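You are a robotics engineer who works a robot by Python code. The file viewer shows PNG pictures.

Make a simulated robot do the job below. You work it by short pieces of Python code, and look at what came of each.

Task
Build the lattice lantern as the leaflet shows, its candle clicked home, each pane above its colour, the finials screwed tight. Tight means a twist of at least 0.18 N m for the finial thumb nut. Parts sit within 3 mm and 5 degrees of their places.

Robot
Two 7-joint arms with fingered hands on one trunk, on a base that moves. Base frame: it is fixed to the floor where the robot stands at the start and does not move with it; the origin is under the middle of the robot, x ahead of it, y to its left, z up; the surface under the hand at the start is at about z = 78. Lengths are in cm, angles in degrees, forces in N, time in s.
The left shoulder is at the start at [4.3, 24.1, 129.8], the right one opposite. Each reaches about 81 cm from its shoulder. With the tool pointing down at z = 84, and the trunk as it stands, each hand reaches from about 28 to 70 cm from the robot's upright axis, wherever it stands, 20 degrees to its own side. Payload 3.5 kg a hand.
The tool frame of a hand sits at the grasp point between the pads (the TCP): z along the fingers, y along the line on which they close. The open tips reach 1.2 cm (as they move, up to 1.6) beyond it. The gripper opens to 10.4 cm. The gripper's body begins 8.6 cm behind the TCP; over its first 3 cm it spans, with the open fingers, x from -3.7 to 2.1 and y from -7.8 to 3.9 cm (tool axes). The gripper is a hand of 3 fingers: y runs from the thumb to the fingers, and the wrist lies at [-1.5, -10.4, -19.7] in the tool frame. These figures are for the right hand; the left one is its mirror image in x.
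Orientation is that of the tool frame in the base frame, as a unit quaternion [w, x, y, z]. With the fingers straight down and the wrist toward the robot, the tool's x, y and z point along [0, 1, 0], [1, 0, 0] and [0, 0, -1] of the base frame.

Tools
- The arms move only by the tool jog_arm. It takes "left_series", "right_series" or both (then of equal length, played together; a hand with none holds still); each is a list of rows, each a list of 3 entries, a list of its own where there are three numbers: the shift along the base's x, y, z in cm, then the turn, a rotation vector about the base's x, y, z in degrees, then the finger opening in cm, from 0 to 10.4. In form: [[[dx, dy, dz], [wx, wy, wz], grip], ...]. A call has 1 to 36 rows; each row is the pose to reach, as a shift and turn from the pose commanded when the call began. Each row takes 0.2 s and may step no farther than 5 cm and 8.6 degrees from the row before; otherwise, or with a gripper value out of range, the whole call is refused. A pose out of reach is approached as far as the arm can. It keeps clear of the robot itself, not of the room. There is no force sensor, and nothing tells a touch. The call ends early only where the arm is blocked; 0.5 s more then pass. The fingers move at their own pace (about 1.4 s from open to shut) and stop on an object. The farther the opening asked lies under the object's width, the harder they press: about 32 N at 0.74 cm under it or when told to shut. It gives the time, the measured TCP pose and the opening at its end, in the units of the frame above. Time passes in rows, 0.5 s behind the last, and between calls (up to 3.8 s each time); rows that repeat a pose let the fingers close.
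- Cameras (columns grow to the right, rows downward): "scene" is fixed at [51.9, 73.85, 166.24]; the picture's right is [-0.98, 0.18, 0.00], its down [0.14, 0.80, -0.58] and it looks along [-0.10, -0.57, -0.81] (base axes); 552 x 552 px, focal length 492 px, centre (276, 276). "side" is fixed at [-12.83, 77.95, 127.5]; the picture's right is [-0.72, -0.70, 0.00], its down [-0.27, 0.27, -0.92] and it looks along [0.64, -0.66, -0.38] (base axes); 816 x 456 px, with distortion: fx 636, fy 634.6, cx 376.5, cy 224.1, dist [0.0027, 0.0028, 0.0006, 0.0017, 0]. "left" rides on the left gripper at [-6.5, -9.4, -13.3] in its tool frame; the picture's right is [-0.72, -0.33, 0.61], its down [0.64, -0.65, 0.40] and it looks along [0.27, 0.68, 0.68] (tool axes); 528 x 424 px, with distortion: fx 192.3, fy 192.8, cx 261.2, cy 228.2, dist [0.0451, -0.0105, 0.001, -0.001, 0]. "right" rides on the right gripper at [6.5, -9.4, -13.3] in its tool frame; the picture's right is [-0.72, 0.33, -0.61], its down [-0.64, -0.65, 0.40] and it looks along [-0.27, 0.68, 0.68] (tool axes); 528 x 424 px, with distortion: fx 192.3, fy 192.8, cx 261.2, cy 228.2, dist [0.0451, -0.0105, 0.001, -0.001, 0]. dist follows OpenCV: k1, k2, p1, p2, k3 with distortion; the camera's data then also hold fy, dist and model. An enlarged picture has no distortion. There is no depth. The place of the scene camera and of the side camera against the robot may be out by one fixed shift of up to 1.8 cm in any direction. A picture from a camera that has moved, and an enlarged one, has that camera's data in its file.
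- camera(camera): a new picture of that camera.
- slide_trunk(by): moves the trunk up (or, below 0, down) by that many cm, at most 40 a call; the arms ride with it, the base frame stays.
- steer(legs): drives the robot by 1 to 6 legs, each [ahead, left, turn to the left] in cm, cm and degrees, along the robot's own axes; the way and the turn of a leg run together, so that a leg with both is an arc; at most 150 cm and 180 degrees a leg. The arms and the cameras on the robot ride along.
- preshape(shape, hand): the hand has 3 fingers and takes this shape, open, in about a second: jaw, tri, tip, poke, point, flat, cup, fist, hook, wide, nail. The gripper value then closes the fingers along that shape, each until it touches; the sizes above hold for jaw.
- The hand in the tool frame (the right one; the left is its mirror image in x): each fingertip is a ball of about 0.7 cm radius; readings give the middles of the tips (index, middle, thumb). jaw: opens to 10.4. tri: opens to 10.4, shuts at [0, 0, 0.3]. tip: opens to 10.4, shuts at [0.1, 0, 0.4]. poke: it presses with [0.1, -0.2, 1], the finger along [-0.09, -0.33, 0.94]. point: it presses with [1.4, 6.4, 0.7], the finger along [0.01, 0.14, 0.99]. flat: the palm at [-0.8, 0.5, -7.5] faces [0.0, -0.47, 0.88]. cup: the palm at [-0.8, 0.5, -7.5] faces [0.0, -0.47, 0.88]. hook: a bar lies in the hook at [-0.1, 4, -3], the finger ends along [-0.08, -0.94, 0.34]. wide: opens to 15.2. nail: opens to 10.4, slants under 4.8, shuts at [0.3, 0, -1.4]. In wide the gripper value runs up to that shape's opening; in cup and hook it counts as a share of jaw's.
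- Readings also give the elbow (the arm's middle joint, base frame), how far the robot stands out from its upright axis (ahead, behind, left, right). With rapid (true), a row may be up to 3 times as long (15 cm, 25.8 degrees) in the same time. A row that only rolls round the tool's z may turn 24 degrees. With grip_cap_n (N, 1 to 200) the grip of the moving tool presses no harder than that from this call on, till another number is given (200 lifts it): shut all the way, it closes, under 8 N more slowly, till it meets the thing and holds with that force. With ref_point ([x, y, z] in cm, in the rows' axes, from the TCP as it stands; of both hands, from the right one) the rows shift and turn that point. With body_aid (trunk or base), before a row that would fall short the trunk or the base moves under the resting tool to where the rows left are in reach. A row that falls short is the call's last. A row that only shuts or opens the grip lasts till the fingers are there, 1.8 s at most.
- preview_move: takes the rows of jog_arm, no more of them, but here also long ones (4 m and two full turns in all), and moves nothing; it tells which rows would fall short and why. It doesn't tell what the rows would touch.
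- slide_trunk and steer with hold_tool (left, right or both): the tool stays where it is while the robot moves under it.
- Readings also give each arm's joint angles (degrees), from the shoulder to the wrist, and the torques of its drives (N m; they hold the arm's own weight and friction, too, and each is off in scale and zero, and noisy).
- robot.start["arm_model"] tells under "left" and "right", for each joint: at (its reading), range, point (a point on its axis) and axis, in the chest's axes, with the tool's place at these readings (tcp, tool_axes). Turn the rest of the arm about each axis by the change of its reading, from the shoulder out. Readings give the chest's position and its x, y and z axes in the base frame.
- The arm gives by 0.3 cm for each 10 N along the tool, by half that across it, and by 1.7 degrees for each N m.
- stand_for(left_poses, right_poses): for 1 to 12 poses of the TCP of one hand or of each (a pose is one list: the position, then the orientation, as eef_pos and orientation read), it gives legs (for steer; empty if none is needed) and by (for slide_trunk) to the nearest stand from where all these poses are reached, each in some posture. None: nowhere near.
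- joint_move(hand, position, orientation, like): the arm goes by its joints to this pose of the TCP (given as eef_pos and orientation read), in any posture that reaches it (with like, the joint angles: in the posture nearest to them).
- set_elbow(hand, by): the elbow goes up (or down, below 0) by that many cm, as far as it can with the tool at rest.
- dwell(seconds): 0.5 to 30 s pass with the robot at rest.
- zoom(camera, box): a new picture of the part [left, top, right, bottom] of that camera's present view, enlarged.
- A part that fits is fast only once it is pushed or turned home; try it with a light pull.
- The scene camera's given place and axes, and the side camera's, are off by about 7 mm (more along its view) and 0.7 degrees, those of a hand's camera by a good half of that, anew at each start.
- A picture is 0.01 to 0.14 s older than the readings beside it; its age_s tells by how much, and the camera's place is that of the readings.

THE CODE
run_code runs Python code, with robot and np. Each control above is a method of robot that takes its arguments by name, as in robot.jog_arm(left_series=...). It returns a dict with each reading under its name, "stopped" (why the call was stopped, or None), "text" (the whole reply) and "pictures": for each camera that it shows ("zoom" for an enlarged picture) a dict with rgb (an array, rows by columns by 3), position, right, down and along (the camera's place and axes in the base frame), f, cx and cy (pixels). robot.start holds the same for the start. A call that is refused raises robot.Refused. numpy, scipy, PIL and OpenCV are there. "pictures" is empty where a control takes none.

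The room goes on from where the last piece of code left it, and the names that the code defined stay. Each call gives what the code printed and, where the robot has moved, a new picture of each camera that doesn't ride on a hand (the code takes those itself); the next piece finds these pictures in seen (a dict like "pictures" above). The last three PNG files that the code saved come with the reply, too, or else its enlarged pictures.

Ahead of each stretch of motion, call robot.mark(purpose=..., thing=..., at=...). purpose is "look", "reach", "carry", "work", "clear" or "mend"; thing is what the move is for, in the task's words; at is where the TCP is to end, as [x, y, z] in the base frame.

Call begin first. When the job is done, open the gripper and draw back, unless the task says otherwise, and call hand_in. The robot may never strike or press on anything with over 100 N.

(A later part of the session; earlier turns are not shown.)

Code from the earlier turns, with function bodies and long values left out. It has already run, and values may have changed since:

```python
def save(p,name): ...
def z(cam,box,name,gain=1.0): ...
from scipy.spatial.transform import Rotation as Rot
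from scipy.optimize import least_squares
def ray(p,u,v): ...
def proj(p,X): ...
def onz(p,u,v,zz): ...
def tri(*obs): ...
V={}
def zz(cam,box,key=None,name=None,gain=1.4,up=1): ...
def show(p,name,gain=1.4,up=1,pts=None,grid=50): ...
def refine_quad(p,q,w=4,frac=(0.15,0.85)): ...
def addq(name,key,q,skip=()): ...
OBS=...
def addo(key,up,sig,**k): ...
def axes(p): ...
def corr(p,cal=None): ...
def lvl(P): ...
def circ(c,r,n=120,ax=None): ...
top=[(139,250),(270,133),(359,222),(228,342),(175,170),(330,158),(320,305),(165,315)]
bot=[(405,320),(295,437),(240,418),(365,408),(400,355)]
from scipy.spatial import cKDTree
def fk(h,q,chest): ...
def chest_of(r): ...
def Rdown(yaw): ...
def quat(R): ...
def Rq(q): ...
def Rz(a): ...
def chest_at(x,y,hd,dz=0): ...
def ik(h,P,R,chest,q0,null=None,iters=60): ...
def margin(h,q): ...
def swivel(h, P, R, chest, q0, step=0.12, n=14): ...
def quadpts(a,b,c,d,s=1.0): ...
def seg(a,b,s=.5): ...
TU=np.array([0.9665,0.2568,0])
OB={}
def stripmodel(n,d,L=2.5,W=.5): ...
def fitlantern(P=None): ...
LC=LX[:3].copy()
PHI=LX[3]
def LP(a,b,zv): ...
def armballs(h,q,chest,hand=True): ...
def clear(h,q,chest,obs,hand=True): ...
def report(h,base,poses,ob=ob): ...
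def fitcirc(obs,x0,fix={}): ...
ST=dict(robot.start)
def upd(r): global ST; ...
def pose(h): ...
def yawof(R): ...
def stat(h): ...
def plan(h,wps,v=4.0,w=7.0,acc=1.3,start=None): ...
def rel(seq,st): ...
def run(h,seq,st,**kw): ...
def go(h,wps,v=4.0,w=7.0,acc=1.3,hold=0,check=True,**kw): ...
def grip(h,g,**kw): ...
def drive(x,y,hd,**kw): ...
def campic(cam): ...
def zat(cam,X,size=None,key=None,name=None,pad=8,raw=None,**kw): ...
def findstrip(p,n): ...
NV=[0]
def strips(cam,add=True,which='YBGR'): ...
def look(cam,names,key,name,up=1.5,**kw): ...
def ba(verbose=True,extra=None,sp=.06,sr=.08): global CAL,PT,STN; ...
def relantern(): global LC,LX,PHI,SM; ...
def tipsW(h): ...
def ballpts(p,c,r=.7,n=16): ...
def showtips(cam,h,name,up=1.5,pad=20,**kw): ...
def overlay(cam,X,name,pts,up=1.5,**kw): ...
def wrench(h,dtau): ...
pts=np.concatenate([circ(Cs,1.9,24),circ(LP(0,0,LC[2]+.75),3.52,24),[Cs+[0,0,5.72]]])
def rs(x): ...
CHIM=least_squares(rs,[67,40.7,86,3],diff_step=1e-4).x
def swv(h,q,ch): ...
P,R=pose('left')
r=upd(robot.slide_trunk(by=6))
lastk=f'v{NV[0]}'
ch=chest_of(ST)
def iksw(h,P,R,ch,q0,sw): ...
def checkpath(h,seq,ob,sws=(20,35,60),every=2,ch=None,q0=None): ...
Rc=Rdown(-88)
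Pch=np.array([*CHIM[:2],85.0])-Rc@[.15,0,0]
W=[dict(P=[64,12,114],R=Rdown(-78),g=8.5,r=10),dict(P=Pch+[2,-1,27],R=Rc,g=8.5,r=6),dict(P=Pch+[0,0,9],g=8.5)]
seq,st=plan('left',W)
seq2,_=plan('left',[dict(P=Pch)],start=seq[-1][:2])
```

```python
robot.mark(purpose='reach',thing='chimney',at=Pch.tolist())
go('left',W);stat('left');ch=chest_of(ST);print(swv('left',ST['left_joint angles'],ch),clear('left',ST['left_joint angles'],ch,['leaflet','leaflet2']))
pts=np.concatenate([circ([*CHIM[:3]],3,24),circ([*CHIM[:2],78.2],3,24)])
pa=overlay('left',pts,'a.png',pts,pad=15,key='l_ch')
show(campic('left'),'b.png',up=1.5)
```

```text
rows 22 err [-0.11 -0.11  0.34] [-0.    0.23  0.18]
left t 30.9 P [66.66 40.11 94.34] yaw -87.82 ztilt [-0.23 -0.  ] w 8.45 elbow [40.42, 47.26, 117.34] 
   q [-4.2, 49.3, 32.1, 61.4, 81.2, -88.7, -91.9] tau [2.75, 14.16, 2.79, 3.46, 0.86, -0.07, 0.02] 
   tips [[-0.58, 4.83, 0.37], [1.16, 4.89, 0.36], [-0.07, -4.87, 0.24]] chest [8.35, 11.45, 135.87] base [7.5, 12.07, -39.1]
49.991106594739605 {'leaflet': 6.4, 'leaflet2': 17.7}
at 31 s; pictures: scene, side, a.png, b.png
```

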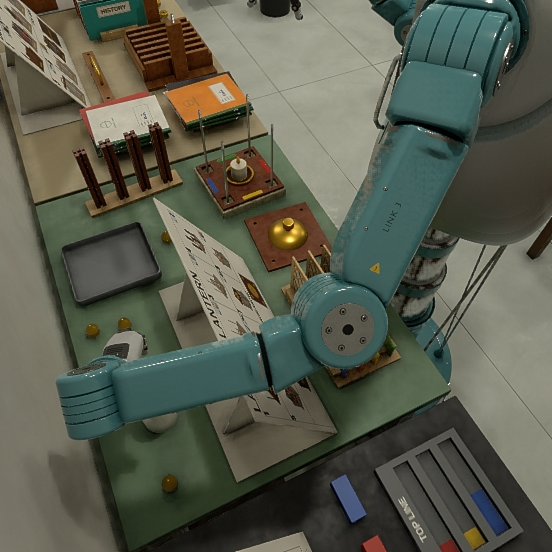

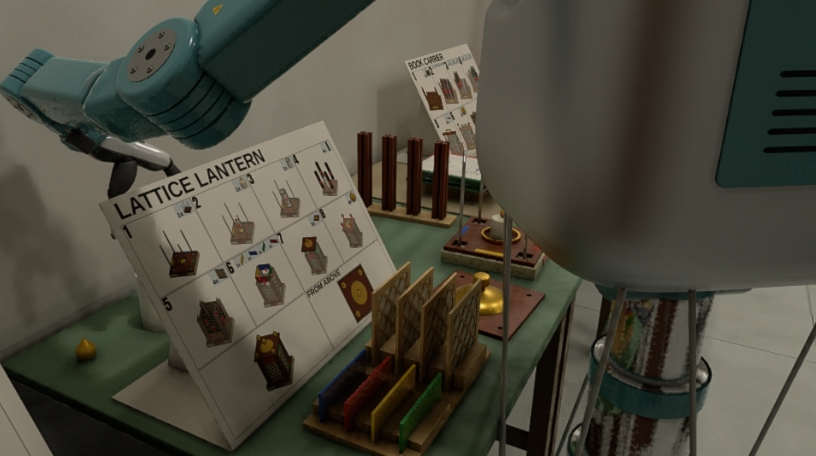

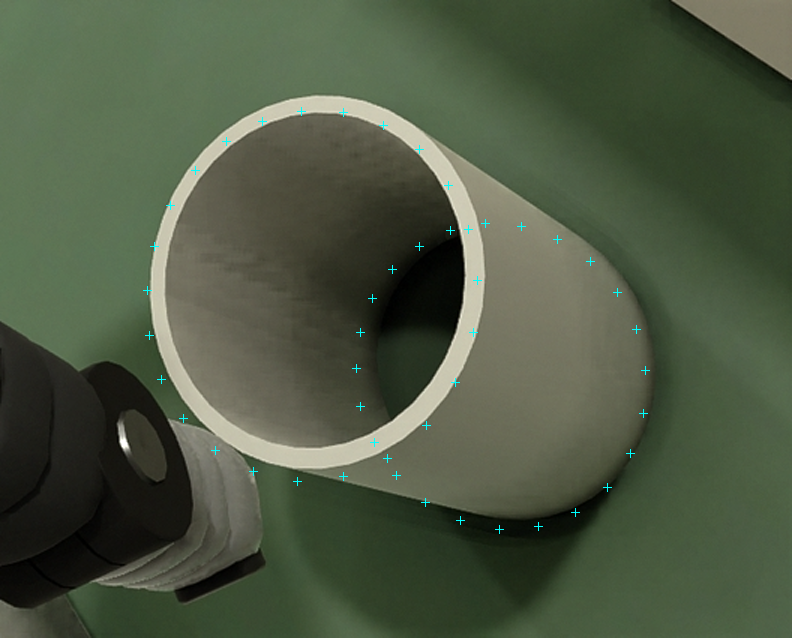

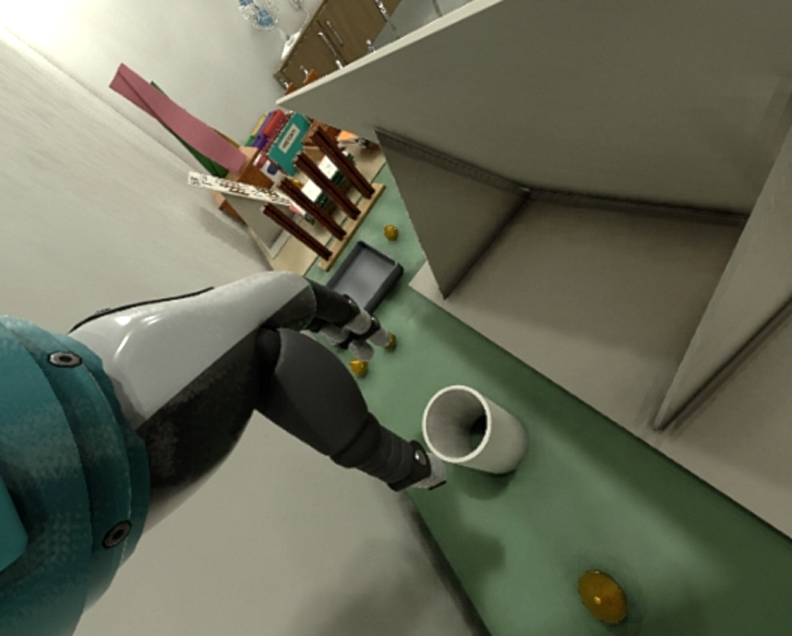

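```python
f15=lambda L:[((u+.5)/1.5-.5,(v+.5)/1.5-.5) for u,v in L]
x,e=fitcirc([('l_ch',f15([(326,95),(484,272),(306,469),(150,292),(205,150),(440,149),(433,412),(195,420)])),('s_chim',top)],[67,40,86.5,3]);print(x,e)
xb,e=fitcirc([('l_ch',f15([(654,370),(523,519),(620,470),(620,275)])),('s_chim',bot)],[67,40,78.2,3]);print(xb,e)
CHIM=x
Pch=np.array([*CHIM[:2],85.0])-Rc@[.15,0,0]
go('left',[dict(P=Pch,R=Rc,g=8.2)],v=2.5);ch=chest_of(ST);print(swv('left',ST['left_joint angles'],ch),clear('left',ST['left_joint angles'],ch,['leaflet','leaflet2']))
grip('left',0,grip_cap_n=5);stat('left')
pts=np.concatenate([circ([*CHIM[:3]],3,24),circ([*CHIM[:2],78.2],3,24)])
pa=overlay('left',pts,'a.png',pts,pad=15,key='l_ch2')
pa=overlay('scene',pts,'b.png',pts,size=92)
pa=zat('left',[65.9,52.2,80],size=88,key='l_f3',name='c.png')
```

```text
[66.85 40.03 86.32  3.04] 0.1
[66.78 40.11 78.08  2.99] 0.1
rows 6 err [ 0.03  0.05 -0.09] [-0.    0.23  0.18]
45.758666261898284 {'leaflet': 2.2, 'leaflet2': 17.9}
left t 34.1 P [66.73 40.08 84.93] yaw -87.82 ztilt [-0.23 -0.  ] w 5.2 elbow [43.75, 42.62, 116.4] 
   q [11.6, 46.4, 21.9, 32.6, 76.5, -80.7, -111.5] tau [4.16, 14.12, 1.55, 3.07, 0.8, -0.24, -0.04] 
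   tips [[-0.62, 3.19, 0.44], [1.14, 3.09, 0.36], [-0.05, -3.59, 0.27]] chest [8.34, 11.45, 135.87] base [7.5, 12.07, -39.1]
at 34 s; pictures: scene, side, a.png, b.png, c.png
```

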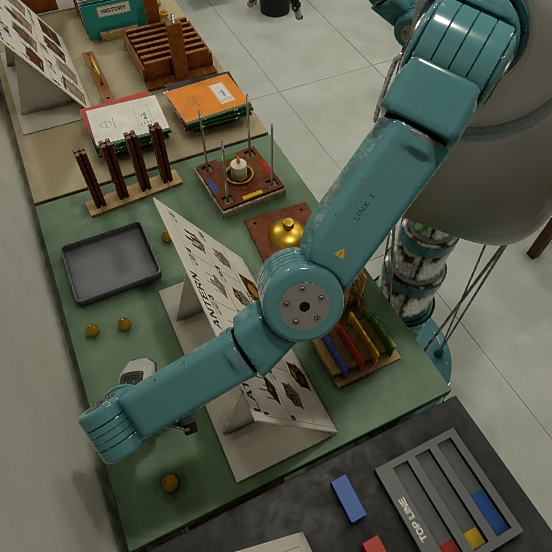

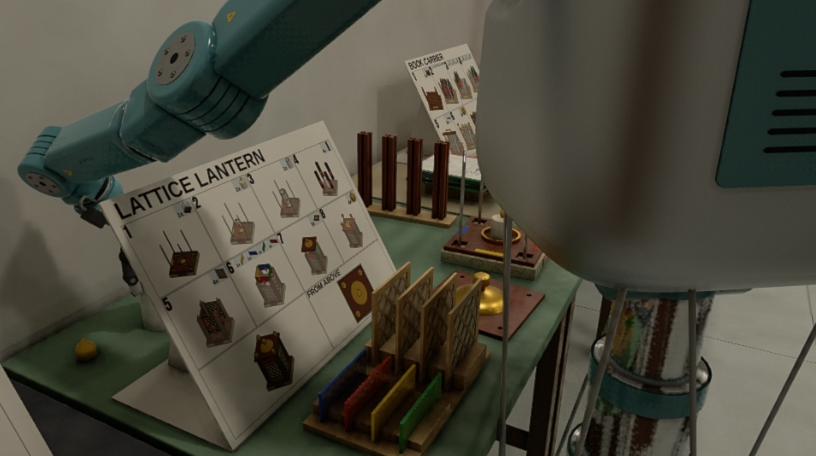

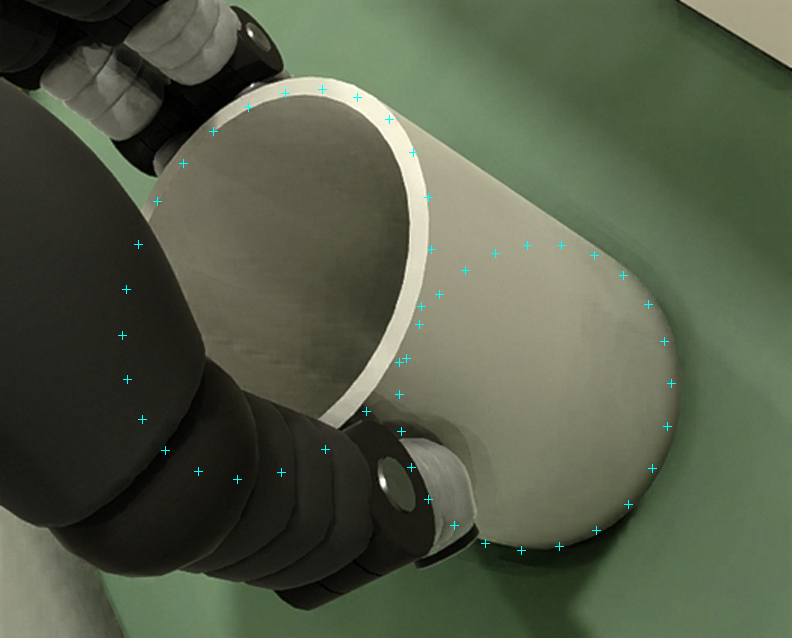

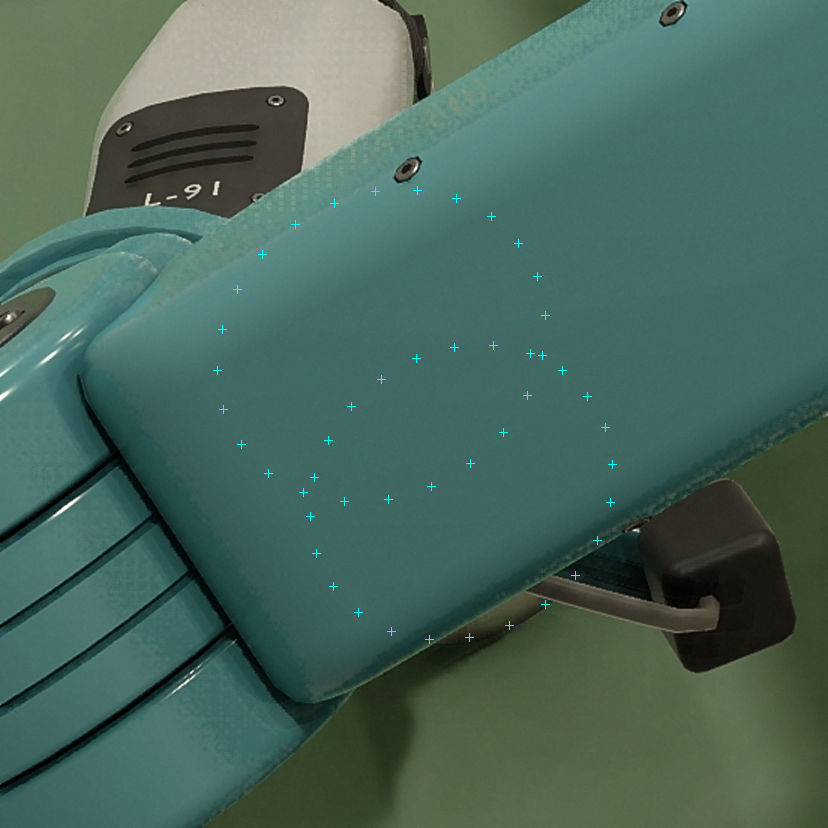

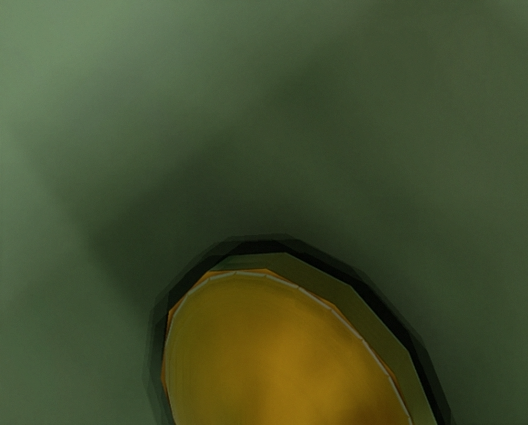

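```python
P,Rg=pose('left');chim_t=Rg.T@(np.array([*CHIM[:2],78.1])-P);print(chim_t)
R=Rdown(PHI-90+4);Ph=LP(0,0,88.5)-R@chim_t
robot.mark(purpose='carry',thing='chimney',at=(Ph-[0,0,7]).tolist())
W=[dict(P=P+[1,0,29.5],r=5),dict(P=[63,10,115],R=Rdown(-78),r=10),dict(P=[Ph[0],Ph[1],109],R=R,r=3),dict(P=Ph,v=3)]
seq,st=plan('left',W);print(len(seq));checkpath('left',seq,['leaflet','leaflet2','wall','rods'],sws=(35,))
cb=np.array([Pq+Rq_@chim_t for Pq,Rq_,g in seq]);print('chimney clearance',[round(min(cKDTree(OB[n]).query(np.concatenate([circ(c+[0,0,k],3,12) for k in (0,4,8)]))[0].min() for c in cb),1) for n in ('leaflet','rods')])
go('left',W);stat('left');strips('left')
P,R=pose('left');Cb=P+R@chim_t;print(Rz(-PHI)@(Cb-LC))
pts=np.concatenate([circ(Cb,3,24),circ(Cb+[0,0,8.2],3,24),circ(LP(0,0,LC[2]+.75),3.52,24)])
pa=overlay('left',pts,'a.png',pts,pad=15,key='l_ch3')
pa=overlay('scene',pts,'b.png',pts,size=92,key='s_ch3')
pa=overlay('side',pts,'c.png',pts,up=1,key='d_ch3')
```

```text
[0.15 0.06 6.83]
30
35 3/26 5/18 4/10 4/4 7/4 10/9 10/14 9/17 9/18 9/20 10/21 12/23 10/33 5/37 4/37
chimney clearance [np.float64(3.0), np.float64(4.7)]
rows 30 err [ 0.25  0.07 -0.07] [ 0.36 -0.05 -0.23]
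left t 40.5 P [ 44.88 -14.68  95.26] yaw -67.99 ztilt [0.05 0.36] w 5.16 elbow [42.05, 23.11, 111.54] 
   q [33.3, 16.3, -52.5, 96.1, 19.0, -68.8, 25.9] tau [8.3, -0.41, 2.87, 4.99, -0.31, 0.71, -0.02] 
   tips [[-0.74, 3.23, 0.42], [1.14, 3.09, 0.36], [-0.05, -3.59, 0.27]] chest [8.33, 11.45, 135.95] base [7.5, 12.07, -39.1]
left strip offsets {'Y': array([-0.05,  0.14]), 'B': array([-0.3 ,  0.86]), 'R': array([-0.01,  0.16])}
[0.28 0.02 7.02]
at 41 s; pictures: scene, side, a.png, b.png, c.png
```

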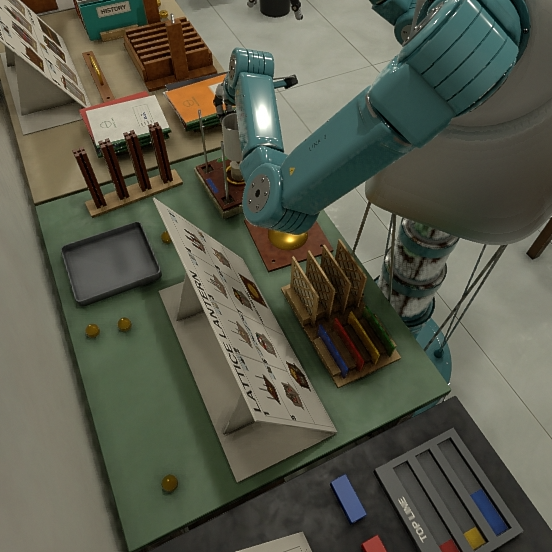

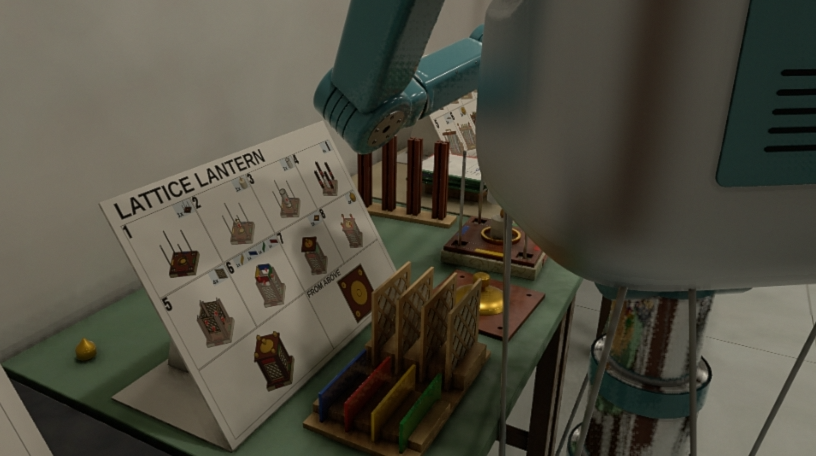

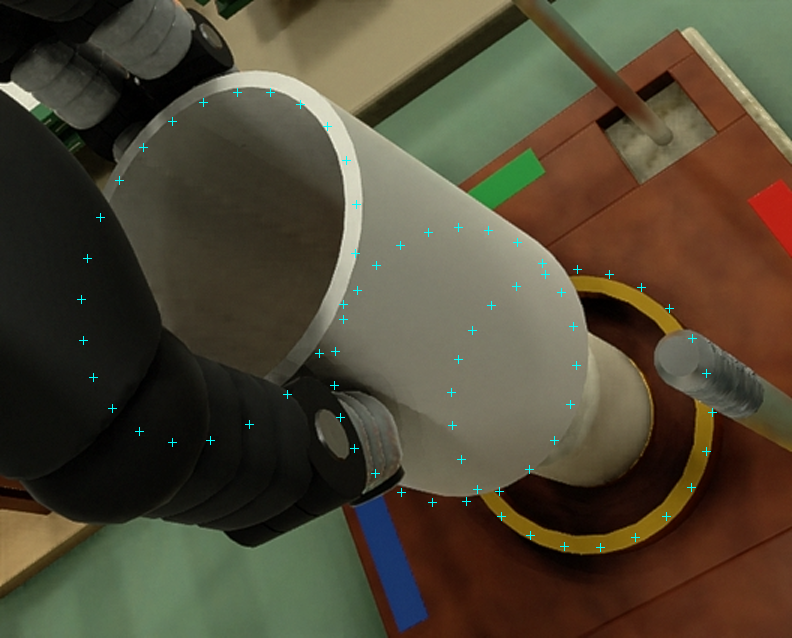

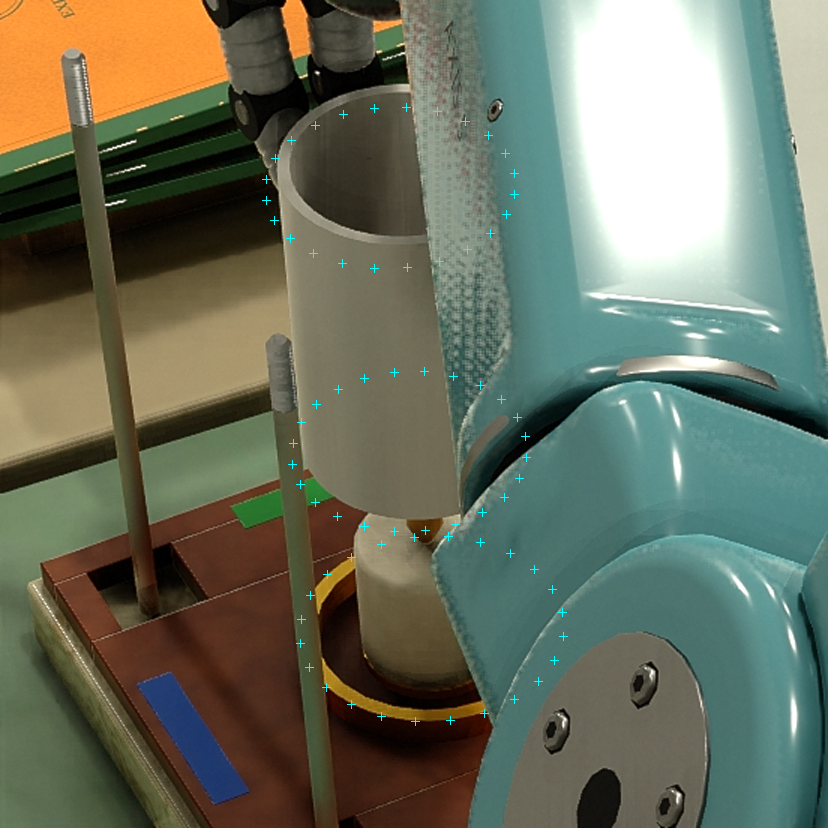

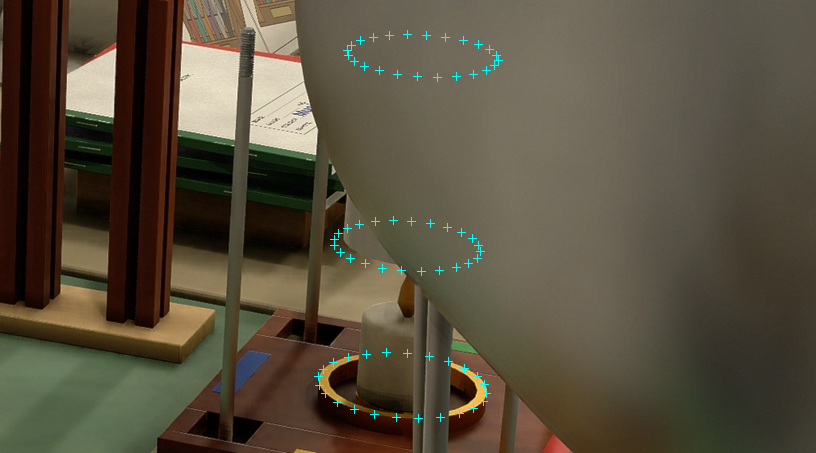

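```python
bad=[k for k in V if k.startswith('v') and int(k[1:])==NV[0]-1];print(bad,[o[0] for o in OBS if o[1] in bad]);OBS[:]=[o for o in OBS if o[1] not in bad]
def shifted(p,off):
    q=corr(p);q['position']=q['position']-np.array([off[0],off[1],0]);return q
def fitcyl(obs,c0,r=3.0,H=8.2):
    def rs(x):
        Rr=Rot.from_rotvec([x[3],x[4],0],degrees=True).as_matrix();o=[]
        for p,hh,pts in obs:
            C=x[:3]+(circ([0,0,hh*x[5]],r,1500))@Rr.T;o+=list(cKDTree(proj(p,C)).query(pts)[0])
        return np.array(o+[x[3]/2,x[4]/2,(x[5]-H)/.1])
    s=least_squares(rs,[*c0,0.1,0.1,H],diff_step=None,x_scale=[.1,.1,.1,1,1,.1],jac='3-point');return s.x,np.abs(s.fun).round(1)
pl=shifted(V['l_ch3'],[-.03,.12]);ps=corr(V['s_ch3']);pd=corr(V['d_ch3'])
x,e=fitcyl([(pl,1,f15([(255,70),(320,90),(363,205),(345,295),(200,82),(150,122)])),(pl,0,f15([(589,345),(570,425),(520,478),(455,496),(560,270)])),(ps,1,f15([(279,165),(400,84),(330,99),(300,212),(400,243)])),(ps,0,f15([(420,519),(350,505),(310,478)])),(pd,0,[(344,238),(380,260)])],Cb)
print(x,e,Rz(-PHI)@(x[:3]-LC))
```

```text
['v15'] ['B0', 'B1', 'B2', 'B3']
[ 44.76 -14.78  88.64   0.49  -0.64   8.43] [1.2 0.2 0.7 0.3 0.5 1.1 1.3 0.9 0.2 1.1 1.7 0.9 0.8 1.3 0.3 0.9 0.4 0.3 2.5 2.2 0.7 0.2 0.3 2.3] [-0.03 -0.03  7.23]
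at 41 s; pictures: none, as the robot has not moved
```

```python
P,R=pose('left');chim_t=R.T@(x[:3]-P);chim_top=R.T@(x[:3]+Rot.from_rotvec([x[3],x[4],0],degrees=True).apply([0,0,x[5]])-P)
go('left',[dict(P=P+[0.03,0.03,-5.95])],v=2);stat('left');o=strips('left',add=False)
P,R=pose('left');Cb=P+R@chim_t;print(Rz(-PHI)@(Cb-LC))
pts=np.concatenate([circ(Cb,3,24),circ(P+R@chim_top,3,24),circ(LP(0,0,LC[2]+.75),3.52,24)])
pa=overlay('left',pts[48:],'a.png',pts,pad=25,key='l_ch3')
pa=overlay('scene',pts,'b.png',pts,size=70,key='s_ch3')
pa=overlay('side',LP(0,0,84),'c.png',pts,up=1,size=100,key='d_ch3')
```

```text
rows 5 err [-0.06  0.    0.02] [0. 0. 0.]
left t 41.9 P [ 44.85 -14.65  89.33] yaw -67.99 ztilt [0.05 0.36] w 5.16 elbow [40.62, 23.38, 110.4] 
   q [30.1, 14.6, -54.0, 86.5, 16.0, -58.5, 24.8] tau [8.69, -1.68, 2.7, 4.78, -0.11, 0.65, -0.02] 
   tips [[-0.74, 3.23, 0.42], [1.14, 3.09, 0.36], [-0.05, -3.59, 0.27]] chest [8.33, 11.45, 135.95] base [7.5, 12.07, -39.1]
left strip offsets {'Y': array([ 0.09, -0.07]), 'R': array([ 0.11, -0.02])}
[-0.05  0.01  1.3 ]
at 42 s; pictures: scene, side, a.png, b.png, c.png
```

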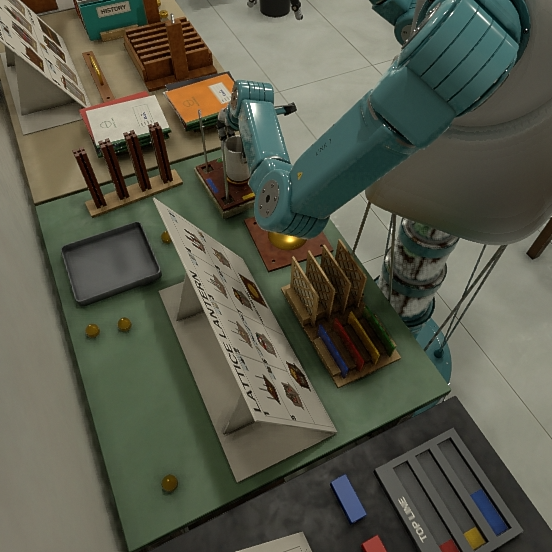

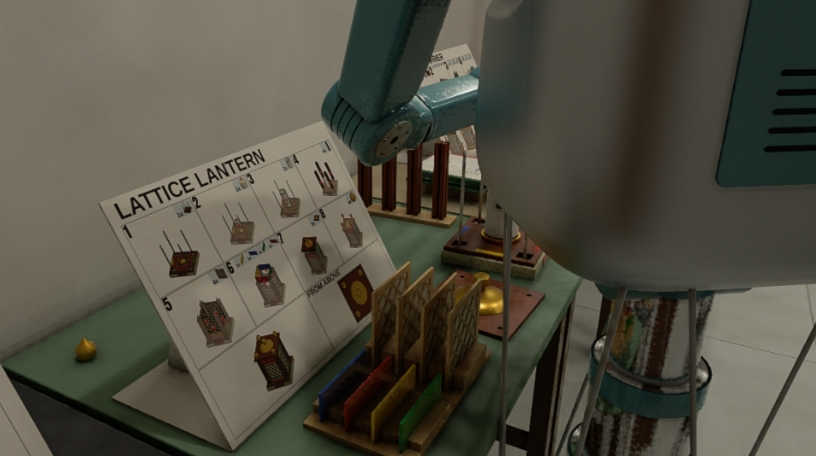

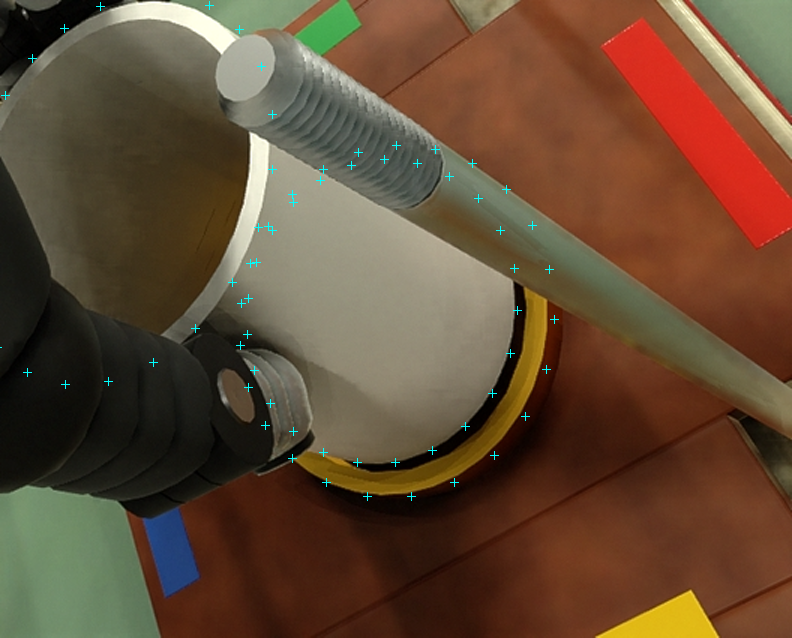

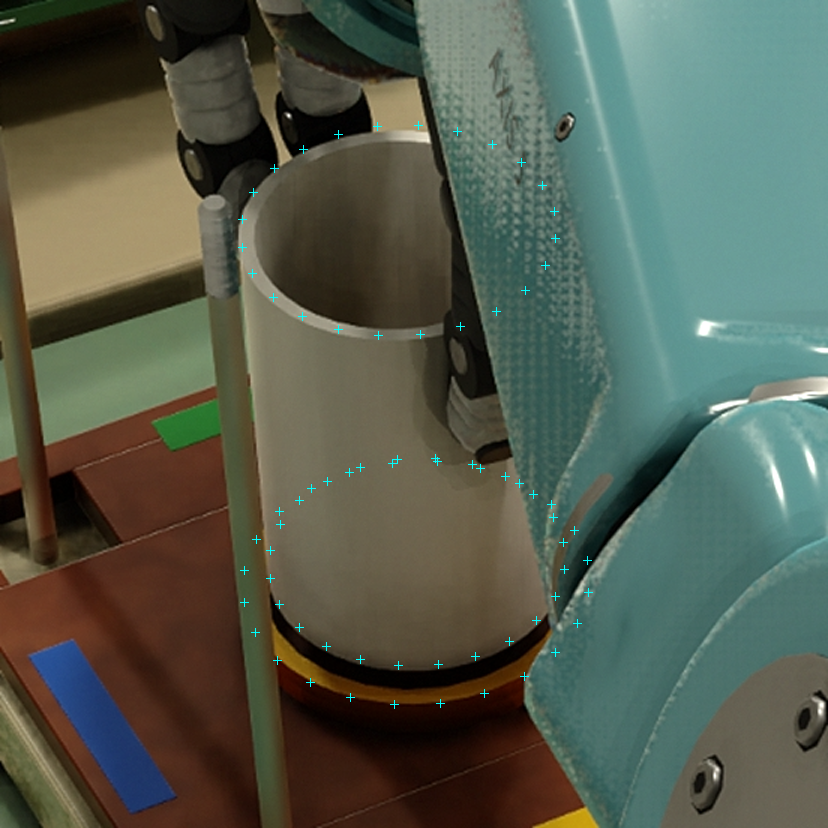

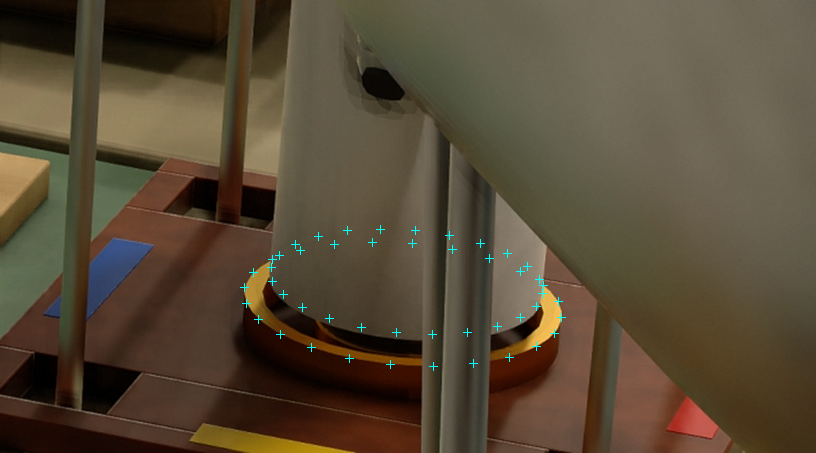

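```python
tau0=np.array(ST['left_joint torques']);P,R=pose('left')
go('left',[dict(P=P+[0.02,-0.02,-1.32])],v=.6);stat('left');print('F',wrench('left',np.array(ST['left_joint torques'])-tau0))
pts=np.concatenate([circ(LC,3,24),circ(LC+[0,0,8.35],3,24),circ(LP(0,0,LC[2]+.75),3.52,24)])
pa=overlay('scene',pts,'b.png',pts,size=70)
pa=overlay('side',LP(0,0,84),'c.png',pts,up=1,size=100)
```

```text
rows 3 err [-0.05  0.    0.22] [-0.11 -0.02 -0.  ]
left t 42.8 P [ 44.82 -14.67  88.23] yaw -67.99 ztilt [0.07 0.25] w 5.16 elbow [40.02, 23.27, 110.17] 
   q [29.4, 14.2, -54.2, 84.5, 15.3, -56.3, 24.7] tau [7.78, -0.65, 2.26, 4.66, -0.03, 0.47, 0.01] 
   tips [[-0.57, 3.28, 0.35], [1.14, 3.09, 0.36], [-0.05, -3.59, 0.27]] chest [8.33, 11.46, 135.95] base [7.5, 12.07, -39.1]
F [ 0.64 -1.04  0.33]
at 43 s; pictures: scene, side, b.png, c.png
```

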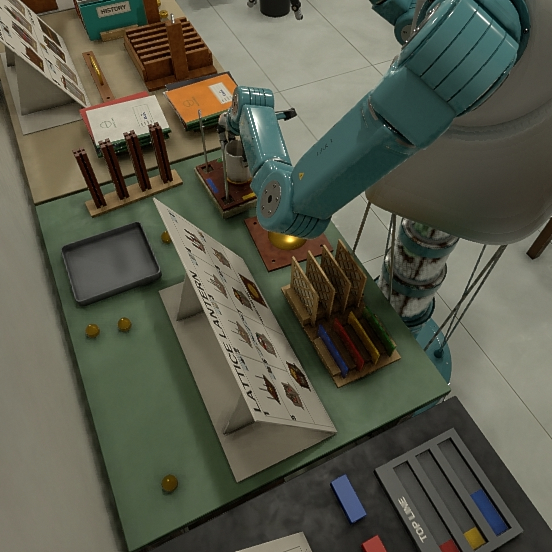

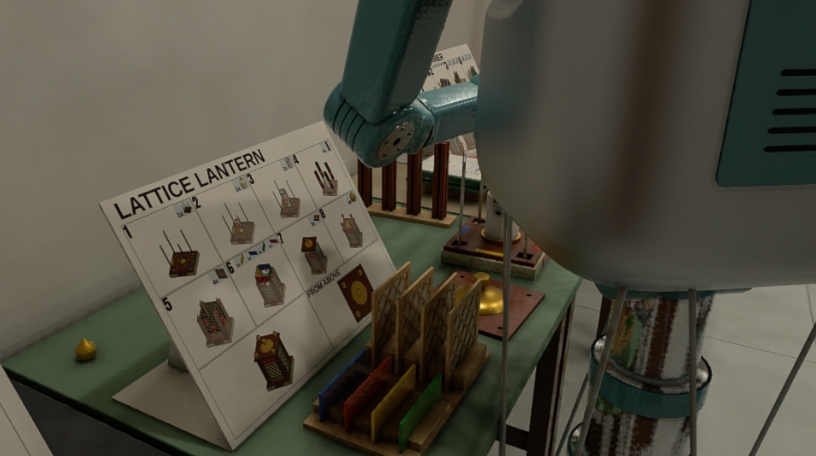

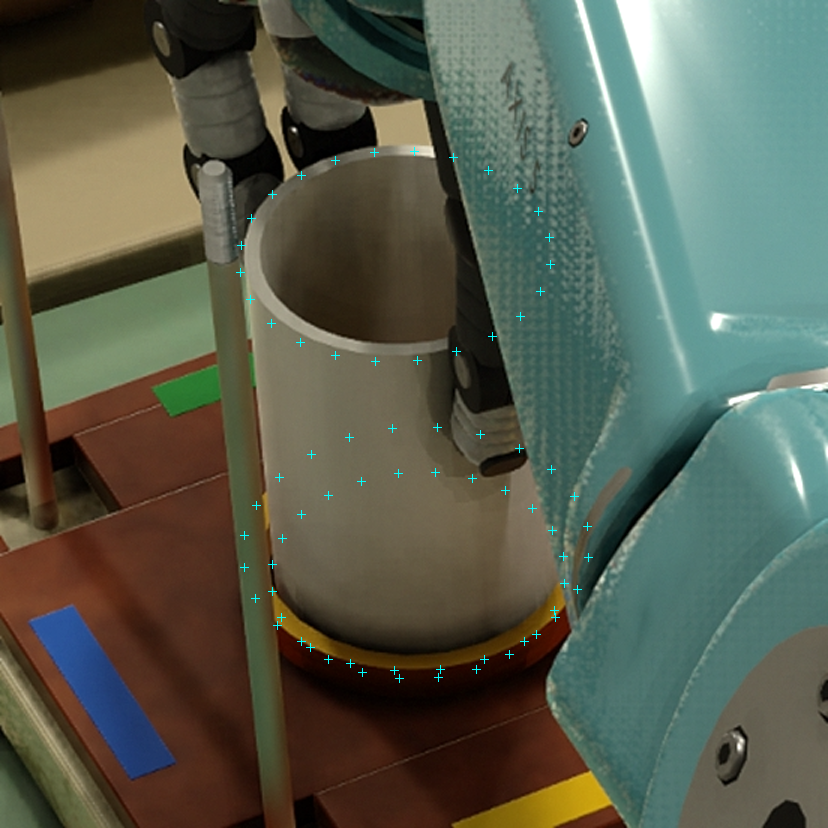

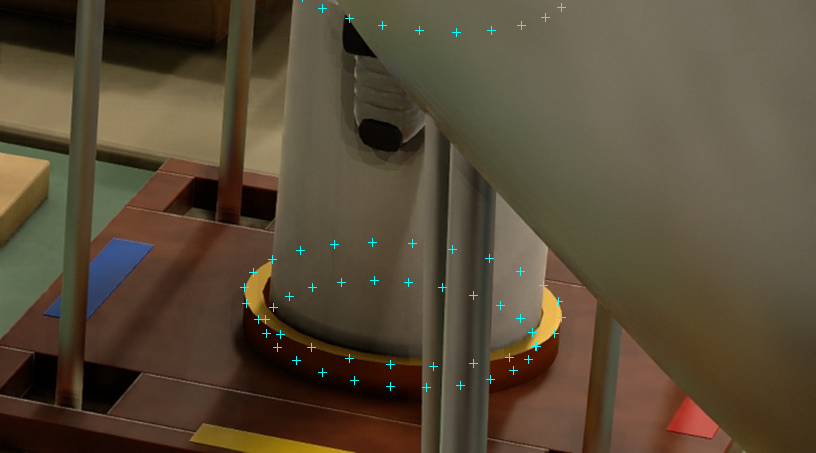

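```python
def chest_at(x,y,hd,dz=0):
    pit=np.radians(max(0,3.72-.258*dz));Rp=Rot.from_euler('y',pit).as_matrix()
    return np.array([x,y,0])+Rz(hd)@np.array([36*np.sin(pit),0,129.95+dz]),Rz(hd)@Rp
def rep2(h,base,poses,sws=(30,),ob=('leaflet',)):
    ch=chest_at(*base);o=[]
    for n,(P,yaw) in poses.items():
        t=[]
        for sw in sws:
            q,e=iksw(h,np.array(P,float),Rdown(yaw),ch,[30,15,-20,90,10,-80,0],sw if h=='left' else -sw)
            t.append('NO' if e>.1 else f"j4={q[3]:.0f},j6={q[5]:.0f},m={margin(h,q):.0f},c={min(clear(h,q,ch,ob).values()):.0f}")
        o.append(n+':'+'|'.join(t))
    print(base,'  '.join(o))
print(swv('right',ST['right_joint angles'],chest_of(ST)))
poses=dict(P3=([*PT['P3'][:2],94],19),P3up=([*PT['P3'][:2],114],19),P0=([*PT['P0'][:2],94],19),RYup=(LP(-5.8,5.8,114.5),18),GRup=(LP(-5.8,-5.8,114.5),18),BGup=(LP(5.8,-5.8,114.5),18),GR=(LP(-5.8,-5.8,95.5),18))
for base in [(10,-6,15,6),(9,-5,15,10),(8,-6,20,6),(10,-3,15,14)]: rep2('right',base,poses,sws=(30,))
rep2('left',(7.5,12.07,-39.1,6),dict(park=([42,12.3,98],-64),park2=([44,10,100],-64)),sws=(20,40))
```

```text
-17.011124258785202
(10, -6, 15, 6) P3:j4=50,j6=-53,m=37,c=21  P3up:j4=72,j6=-84,m=31,c=31  P0:j4=104,j6=-70,m=40,c=28  RYup:NO  GRup:NO  BGup:j4=143,j6=-115,m=0,c=34  GR:j4=143,j6=-69,m=1,c=34
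(9, -5, 15, 10) P3:j4=23,j6=-37,m=21,c=21  P3up:j4=65,j6=-76,m=39,c=31  P0:j4=94,j6=-61,m=45,c=28  RYup:NO  GRup:NO  BGup:j4=139,j6=-107,m=5,c=34  GR:j4=133,j6=-61,m=11,c=34
(8, -6, 20, 6) P3:j4=51,j6=-53,m=41,c=21  P3up:j4=72,j6=-83,m=32,c=31  P0:j4=104,j6=-70,m=40,c=28  RYup:NO  GRup:NO  BGup:j4=144,j6=-115,m=0,c=34  GR:j4=143,j6=-68,m=1,c=34
(10, -3, 15, 14) P3:NO  P3up:j4=65,j6=-71,m=43,c=31  P0:j4=87,j6=-54,m=44,c=28  RYup:NO  GRup:NO  BGup:j4=138,j6=-98,m=6,c=34  GR:j4=126,j6=-52,m=18,c=34
(7.5, 12.07, -39.1, 6) park:j4=144,j6=-79,m=0,c=14|j4=144,j6=-71,m=0,c=14  park2:j4=143,j6=-85,m=1,c=14|j4=143,j6=-77,m=1,c=14
at 43 s; pictures: none, as the robot has not moved
```

```python
def sols(h,P,yaw,ch,sws=(30,50)):
    o=[];R=Rdown(yaw)
    for sw in sws:
        best=None
        for q0 in ([30,15,-20,90,10,-80,0],[20,30,0,90,50,-80,-50],[40,20,-30,90,-30,-80,50]):
            q,e=iksw(h,np.array(P,float),R,ch,q0,sw if h=='left' else -sw)
            if e<.1 and abs(abs(swv(h,q,ch))-sw)<6: best=q;break
        o.append(best)
    return o
def fmt(h,o): return '|'.join('NO' if q is None else f"{q[3]:.0f},{q[5]:.0f},m{margin(h,q):.0f}" for q in o)
RODS=dict(RY=(-5.8,5.8),GR=(-5.8,-5.8),YB=(5.8,5.8),BG=(5.8,-5.8))
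for h,base in [('right',(8,-6,20,6)),('right',(11,-10,5,6)),('right',(10,-14,15,6)),('right',(9,-5,15,10)),('left',(12,-2,-40,6)),('left',(11,2,-50,6))]:
    ch=chest_at(*base);print(h,base,'u',round(np.dot([*base[:2],0],TU),1))
    ys=(19,109) if h=='right' else (19,-71)
    for yaw in ys:
        print('  yaw',yaw,'P3',fmt(h,sols(h,[*PT['P3'][:2],94],yaw,ch,(30,))),'P2',fmt(h,sols(h,[*PT['P2'][:2],94],yaw,ch,(30,))),*[n+' '+fmt(h,sols(h,LP(*ab,114.5),yaw,ch)) for n,ab in RODS.items()])
```

```text
right (8, -6, 20, 6) u 6.2
  yaw 19 P3 51,-53,m41 P2 74,-61,m45 RY NO|NO GR NO|NO YB NO|NO BG 143,-115,m0|143,-105,m1
  yaw 109 P3 NO P2 NO RY 143,-114,m1|143,-93,m1 GR 137,-115,m0|137,-100,m7 YB 116,-109,m6|116,-92,m23 BG 111,-115,m0|111,-100,m15
right (11, -10, 5, 6) u 8.1
  yaw 19 P3 NO P2 57,-56,m28 RY NO|NO GR NO|NO YB NO|NO BG NO|NO
  yaw 109 P3 NO P2 NO RY 132,-109,m6|132,-91,m12 GR 130,-114,m1|130,-96,m14 YB 103,-105,m10|103,-90,m25 BG 102,-112,m3|102,-96,m19
right (10, -14, 15, 6) u 6.1
  yaw 19 P3 35,-47,m27 P2 66,-60,m34 RY NO|NO GR NO|NO YB NO|NO BG NO|NO
  yaw 109 P3 NO P2 NO RY 134,-108,m7|134,-90,m10 GR 136,-113,m2|136,-94,m8 YB 107,-104,m11|107,-89,m26 BG 109,-111,m4|109,-94,m21
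right (9, -5, 15, 10) u 7.4
  yaw 19 P3 23,-37,m21 P2 60,-51,m40 RY NO|NO GR NO|NO YB NO|NO BG 139,-107,m5|139,-97,m5
  yaw 109 P3 NO P2 NO RY 138,-107,m6|138,-90,m6 GR 132,-115,m0|132,-99,m12 YB 111,-106,m9|111,-90,m25 BG 106,-113,m2|106,-97,m18
left (12, -2, -40, 6) u 11.1
  yaw 19 P3 62,-83,m32 P2 72,-90,m25 RY NO|NO GR NO|NO YB NO|NO BG NO|NO
  yaw -71 P3 56,-62,m49 P2 73,-64,m48 RY NO|NO GR 135,-115,m0|135,-105,m9 YB NO|NO BG 129,-108,m7|129,-94,m15
left (11, 2, -50, 6) u 11.1
  yaw 19 P3 65,-85,m30 P2 75,-93,m22 RY NO|NO GR NO|NO YB NO|NO BG NO|NO
  yaw -71 P3 62,-63,m52 P2 76,-65,m50 RY NO|NO GR NO|NO YB NO|NO BG 131,-108,m7|131,-96,m13
at 43 s; pictures: none, as the robot has not moved
```

```python
P,R=pose('left')
robot.mark(purpose='clear',thing='chimney',at=[44.5,4,101])
grip('left',7.3,grip_cap_n=200)
go('left',[dict(P=P+[0,0,13.5],g=7.3,r=3),dict(P=[44.5,3,101.5],R=Rdown(-66),g=3)])
stat('left')
robot.mark(purpose='reach',thing='corner posts',at=[62.4,-18.7,94.2])
r=drive(9,-5,15);stat('left');stat('right')
strips('left',add=False);strips('right',add=False);strips('scene',add=False)
show(campic('left'),'a.png');show(campic('right'),'b.png',up=1.5)
```

```text
rows 11 err [-0.02 -0.2  -0.24] [-0.09 -0.14  0.24]
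left t 46.7 P [ 44.48   2.8  101.26] yaw -65.76 ztilt [ 0.14 -0.09] w 3.11 elbow [44.25, 40.16, 114.87] 
   q [16.4, 47.1, -40.8, 135.8, 26.4, -74.8, 33.3] tau [5.48, 4.46, 2.97, 3.45, -0.33, 0.48, -0.02] 
   tips [[-0.66, 1.95, 0.44], [1.14, 2.08, 0.25], [-0.01, -2.22, 0.19]] chest [8.29, 11.35, 135.9] base [7.5, 12.07, -39.1]
base [8.6, -4.85, 15.2]
left t 49.6 P [ 38.27  20.11 101.27] yaw -11.45 ztilt [0.25 0.06] w 3.16 elbow [7.34, 41.6, 114.9] 
   q [16.5, 47.1, -40.8, 135.7, 26.4, -74.9, 33.3] tau [5.46, 4.29, 2.75, 3.72, -0.29, 0.57, 0.0] 
   tips [[-0.61, 2.25, 0.35], [1.09, 2.13, 0.37], [-0.07, -2.22, 0.28]] chest [10.07, -4.42, 135.78] base [8.6, -4.85, 15.2]
right t 49.6 P [ 62.24 -12.09 109.59] yaw 15.53 ztilt [-0.07 -0.09] w 10.36 elbow [35.75, -28.75, 110.59] 
   q [29.6, 12.7, -12.2, 114.2, 10.4, -101.8, 16.5] tau [14.06, 0.92, 1.37, 3.56, -0.07, 0.82, -0.02] 
   tips [[0.61, 5.85, 0.36], [-1.07, 5.87, 0.42], [-0.01, -5.88, 0.26]] chest [10.07, -4.42, 135.78] base [8.6, -4.85, 15.2]
left strip offsets {'Y': array([0.17, 0.05]), 'B': array([0.21, 0.01])}
right strip offsets {'B': array([0.01, 0.22])}
scene strip offsets {'Y': array([0., 0.]), 'B': array([-0., -0.]), 'R': array([ 0.01, -0.02])}
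at 50 s; pictures: scene, side, a.png, b.png
```

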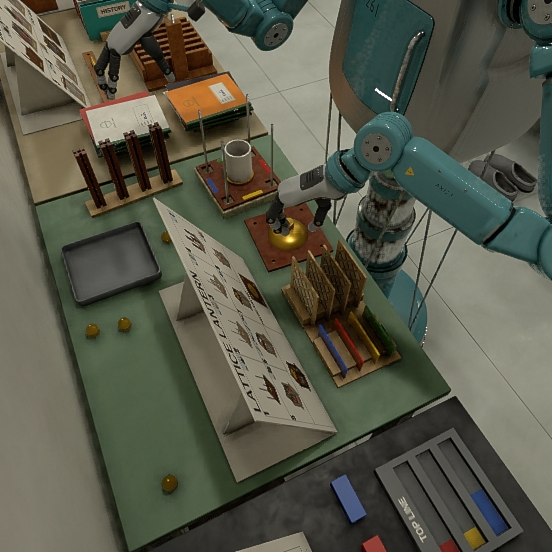

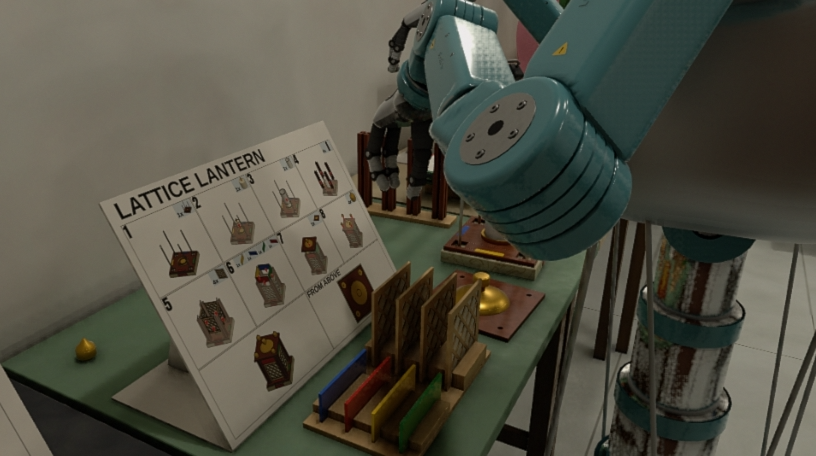

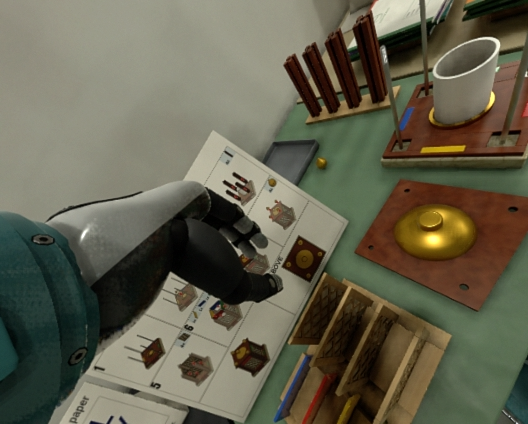

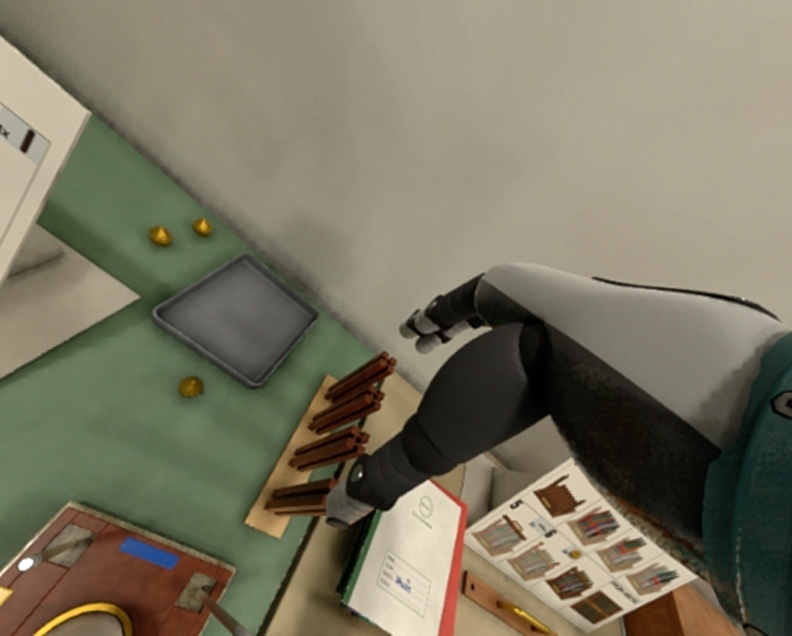

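```python
p=corr(V['s_post'])
for n,cs in dict(P0=[(551,104),(619,82),(645,122),(575,146)],P3=[(28,277),(104,253),(128,297),(52,322)]).items():
    X=np.array([onz(p,u,v,PT[n][2]) for u,v in f15(cs)]);d=np.roll(X,-1,0)-X
    print(n,PT[n],X.mean(0),np.linalg.norm(d,axis=1),np.degrees(np.arctan2(d[:,1],d[:,0]))%90)
d=PT['P3']-PT['P0'];print(np.degrees(np.arctan2(d[1],d[0])),np.linalg.norm(d)/3)
strips('right',which='B')
look('right',['P0','P1','P2','P3','pb1','pb2','pb3'],'r3a','a.png')
zat('scene',PT['P3'],size=30,name='b.png',key='s_p3')
zat('right',[76.4,20.4,80],size=88,name='c.png',key='r_f12',up=1.5)
```

```text
P0 [ 62.23 -18.72  95.21] [ 62.22 -18.73  95.21] [2.3  2.24 2.37 2.29] [18.57 18.77 19.73 17.09]
P3 [ 78.09 -13.19  95.21] [ 78.07 -13.2   95.21] [2.34 2.29 2.33 2.32] [17.9  20.2  18.62 20.47]
19.210929959678257 5.598725536528526
right strip offsets {'B': array([0.01, 0.22])}
r3a {'P0': (463, 470), 'P1': (531, 291), 'P2': (586, 153), 'P3': (628, 40), 'pb1': (429, 79), 'pb2': (169, 547), 'pb3': (284, 597)}
at 50 s; pictures: a.png, b.png, c.png
```

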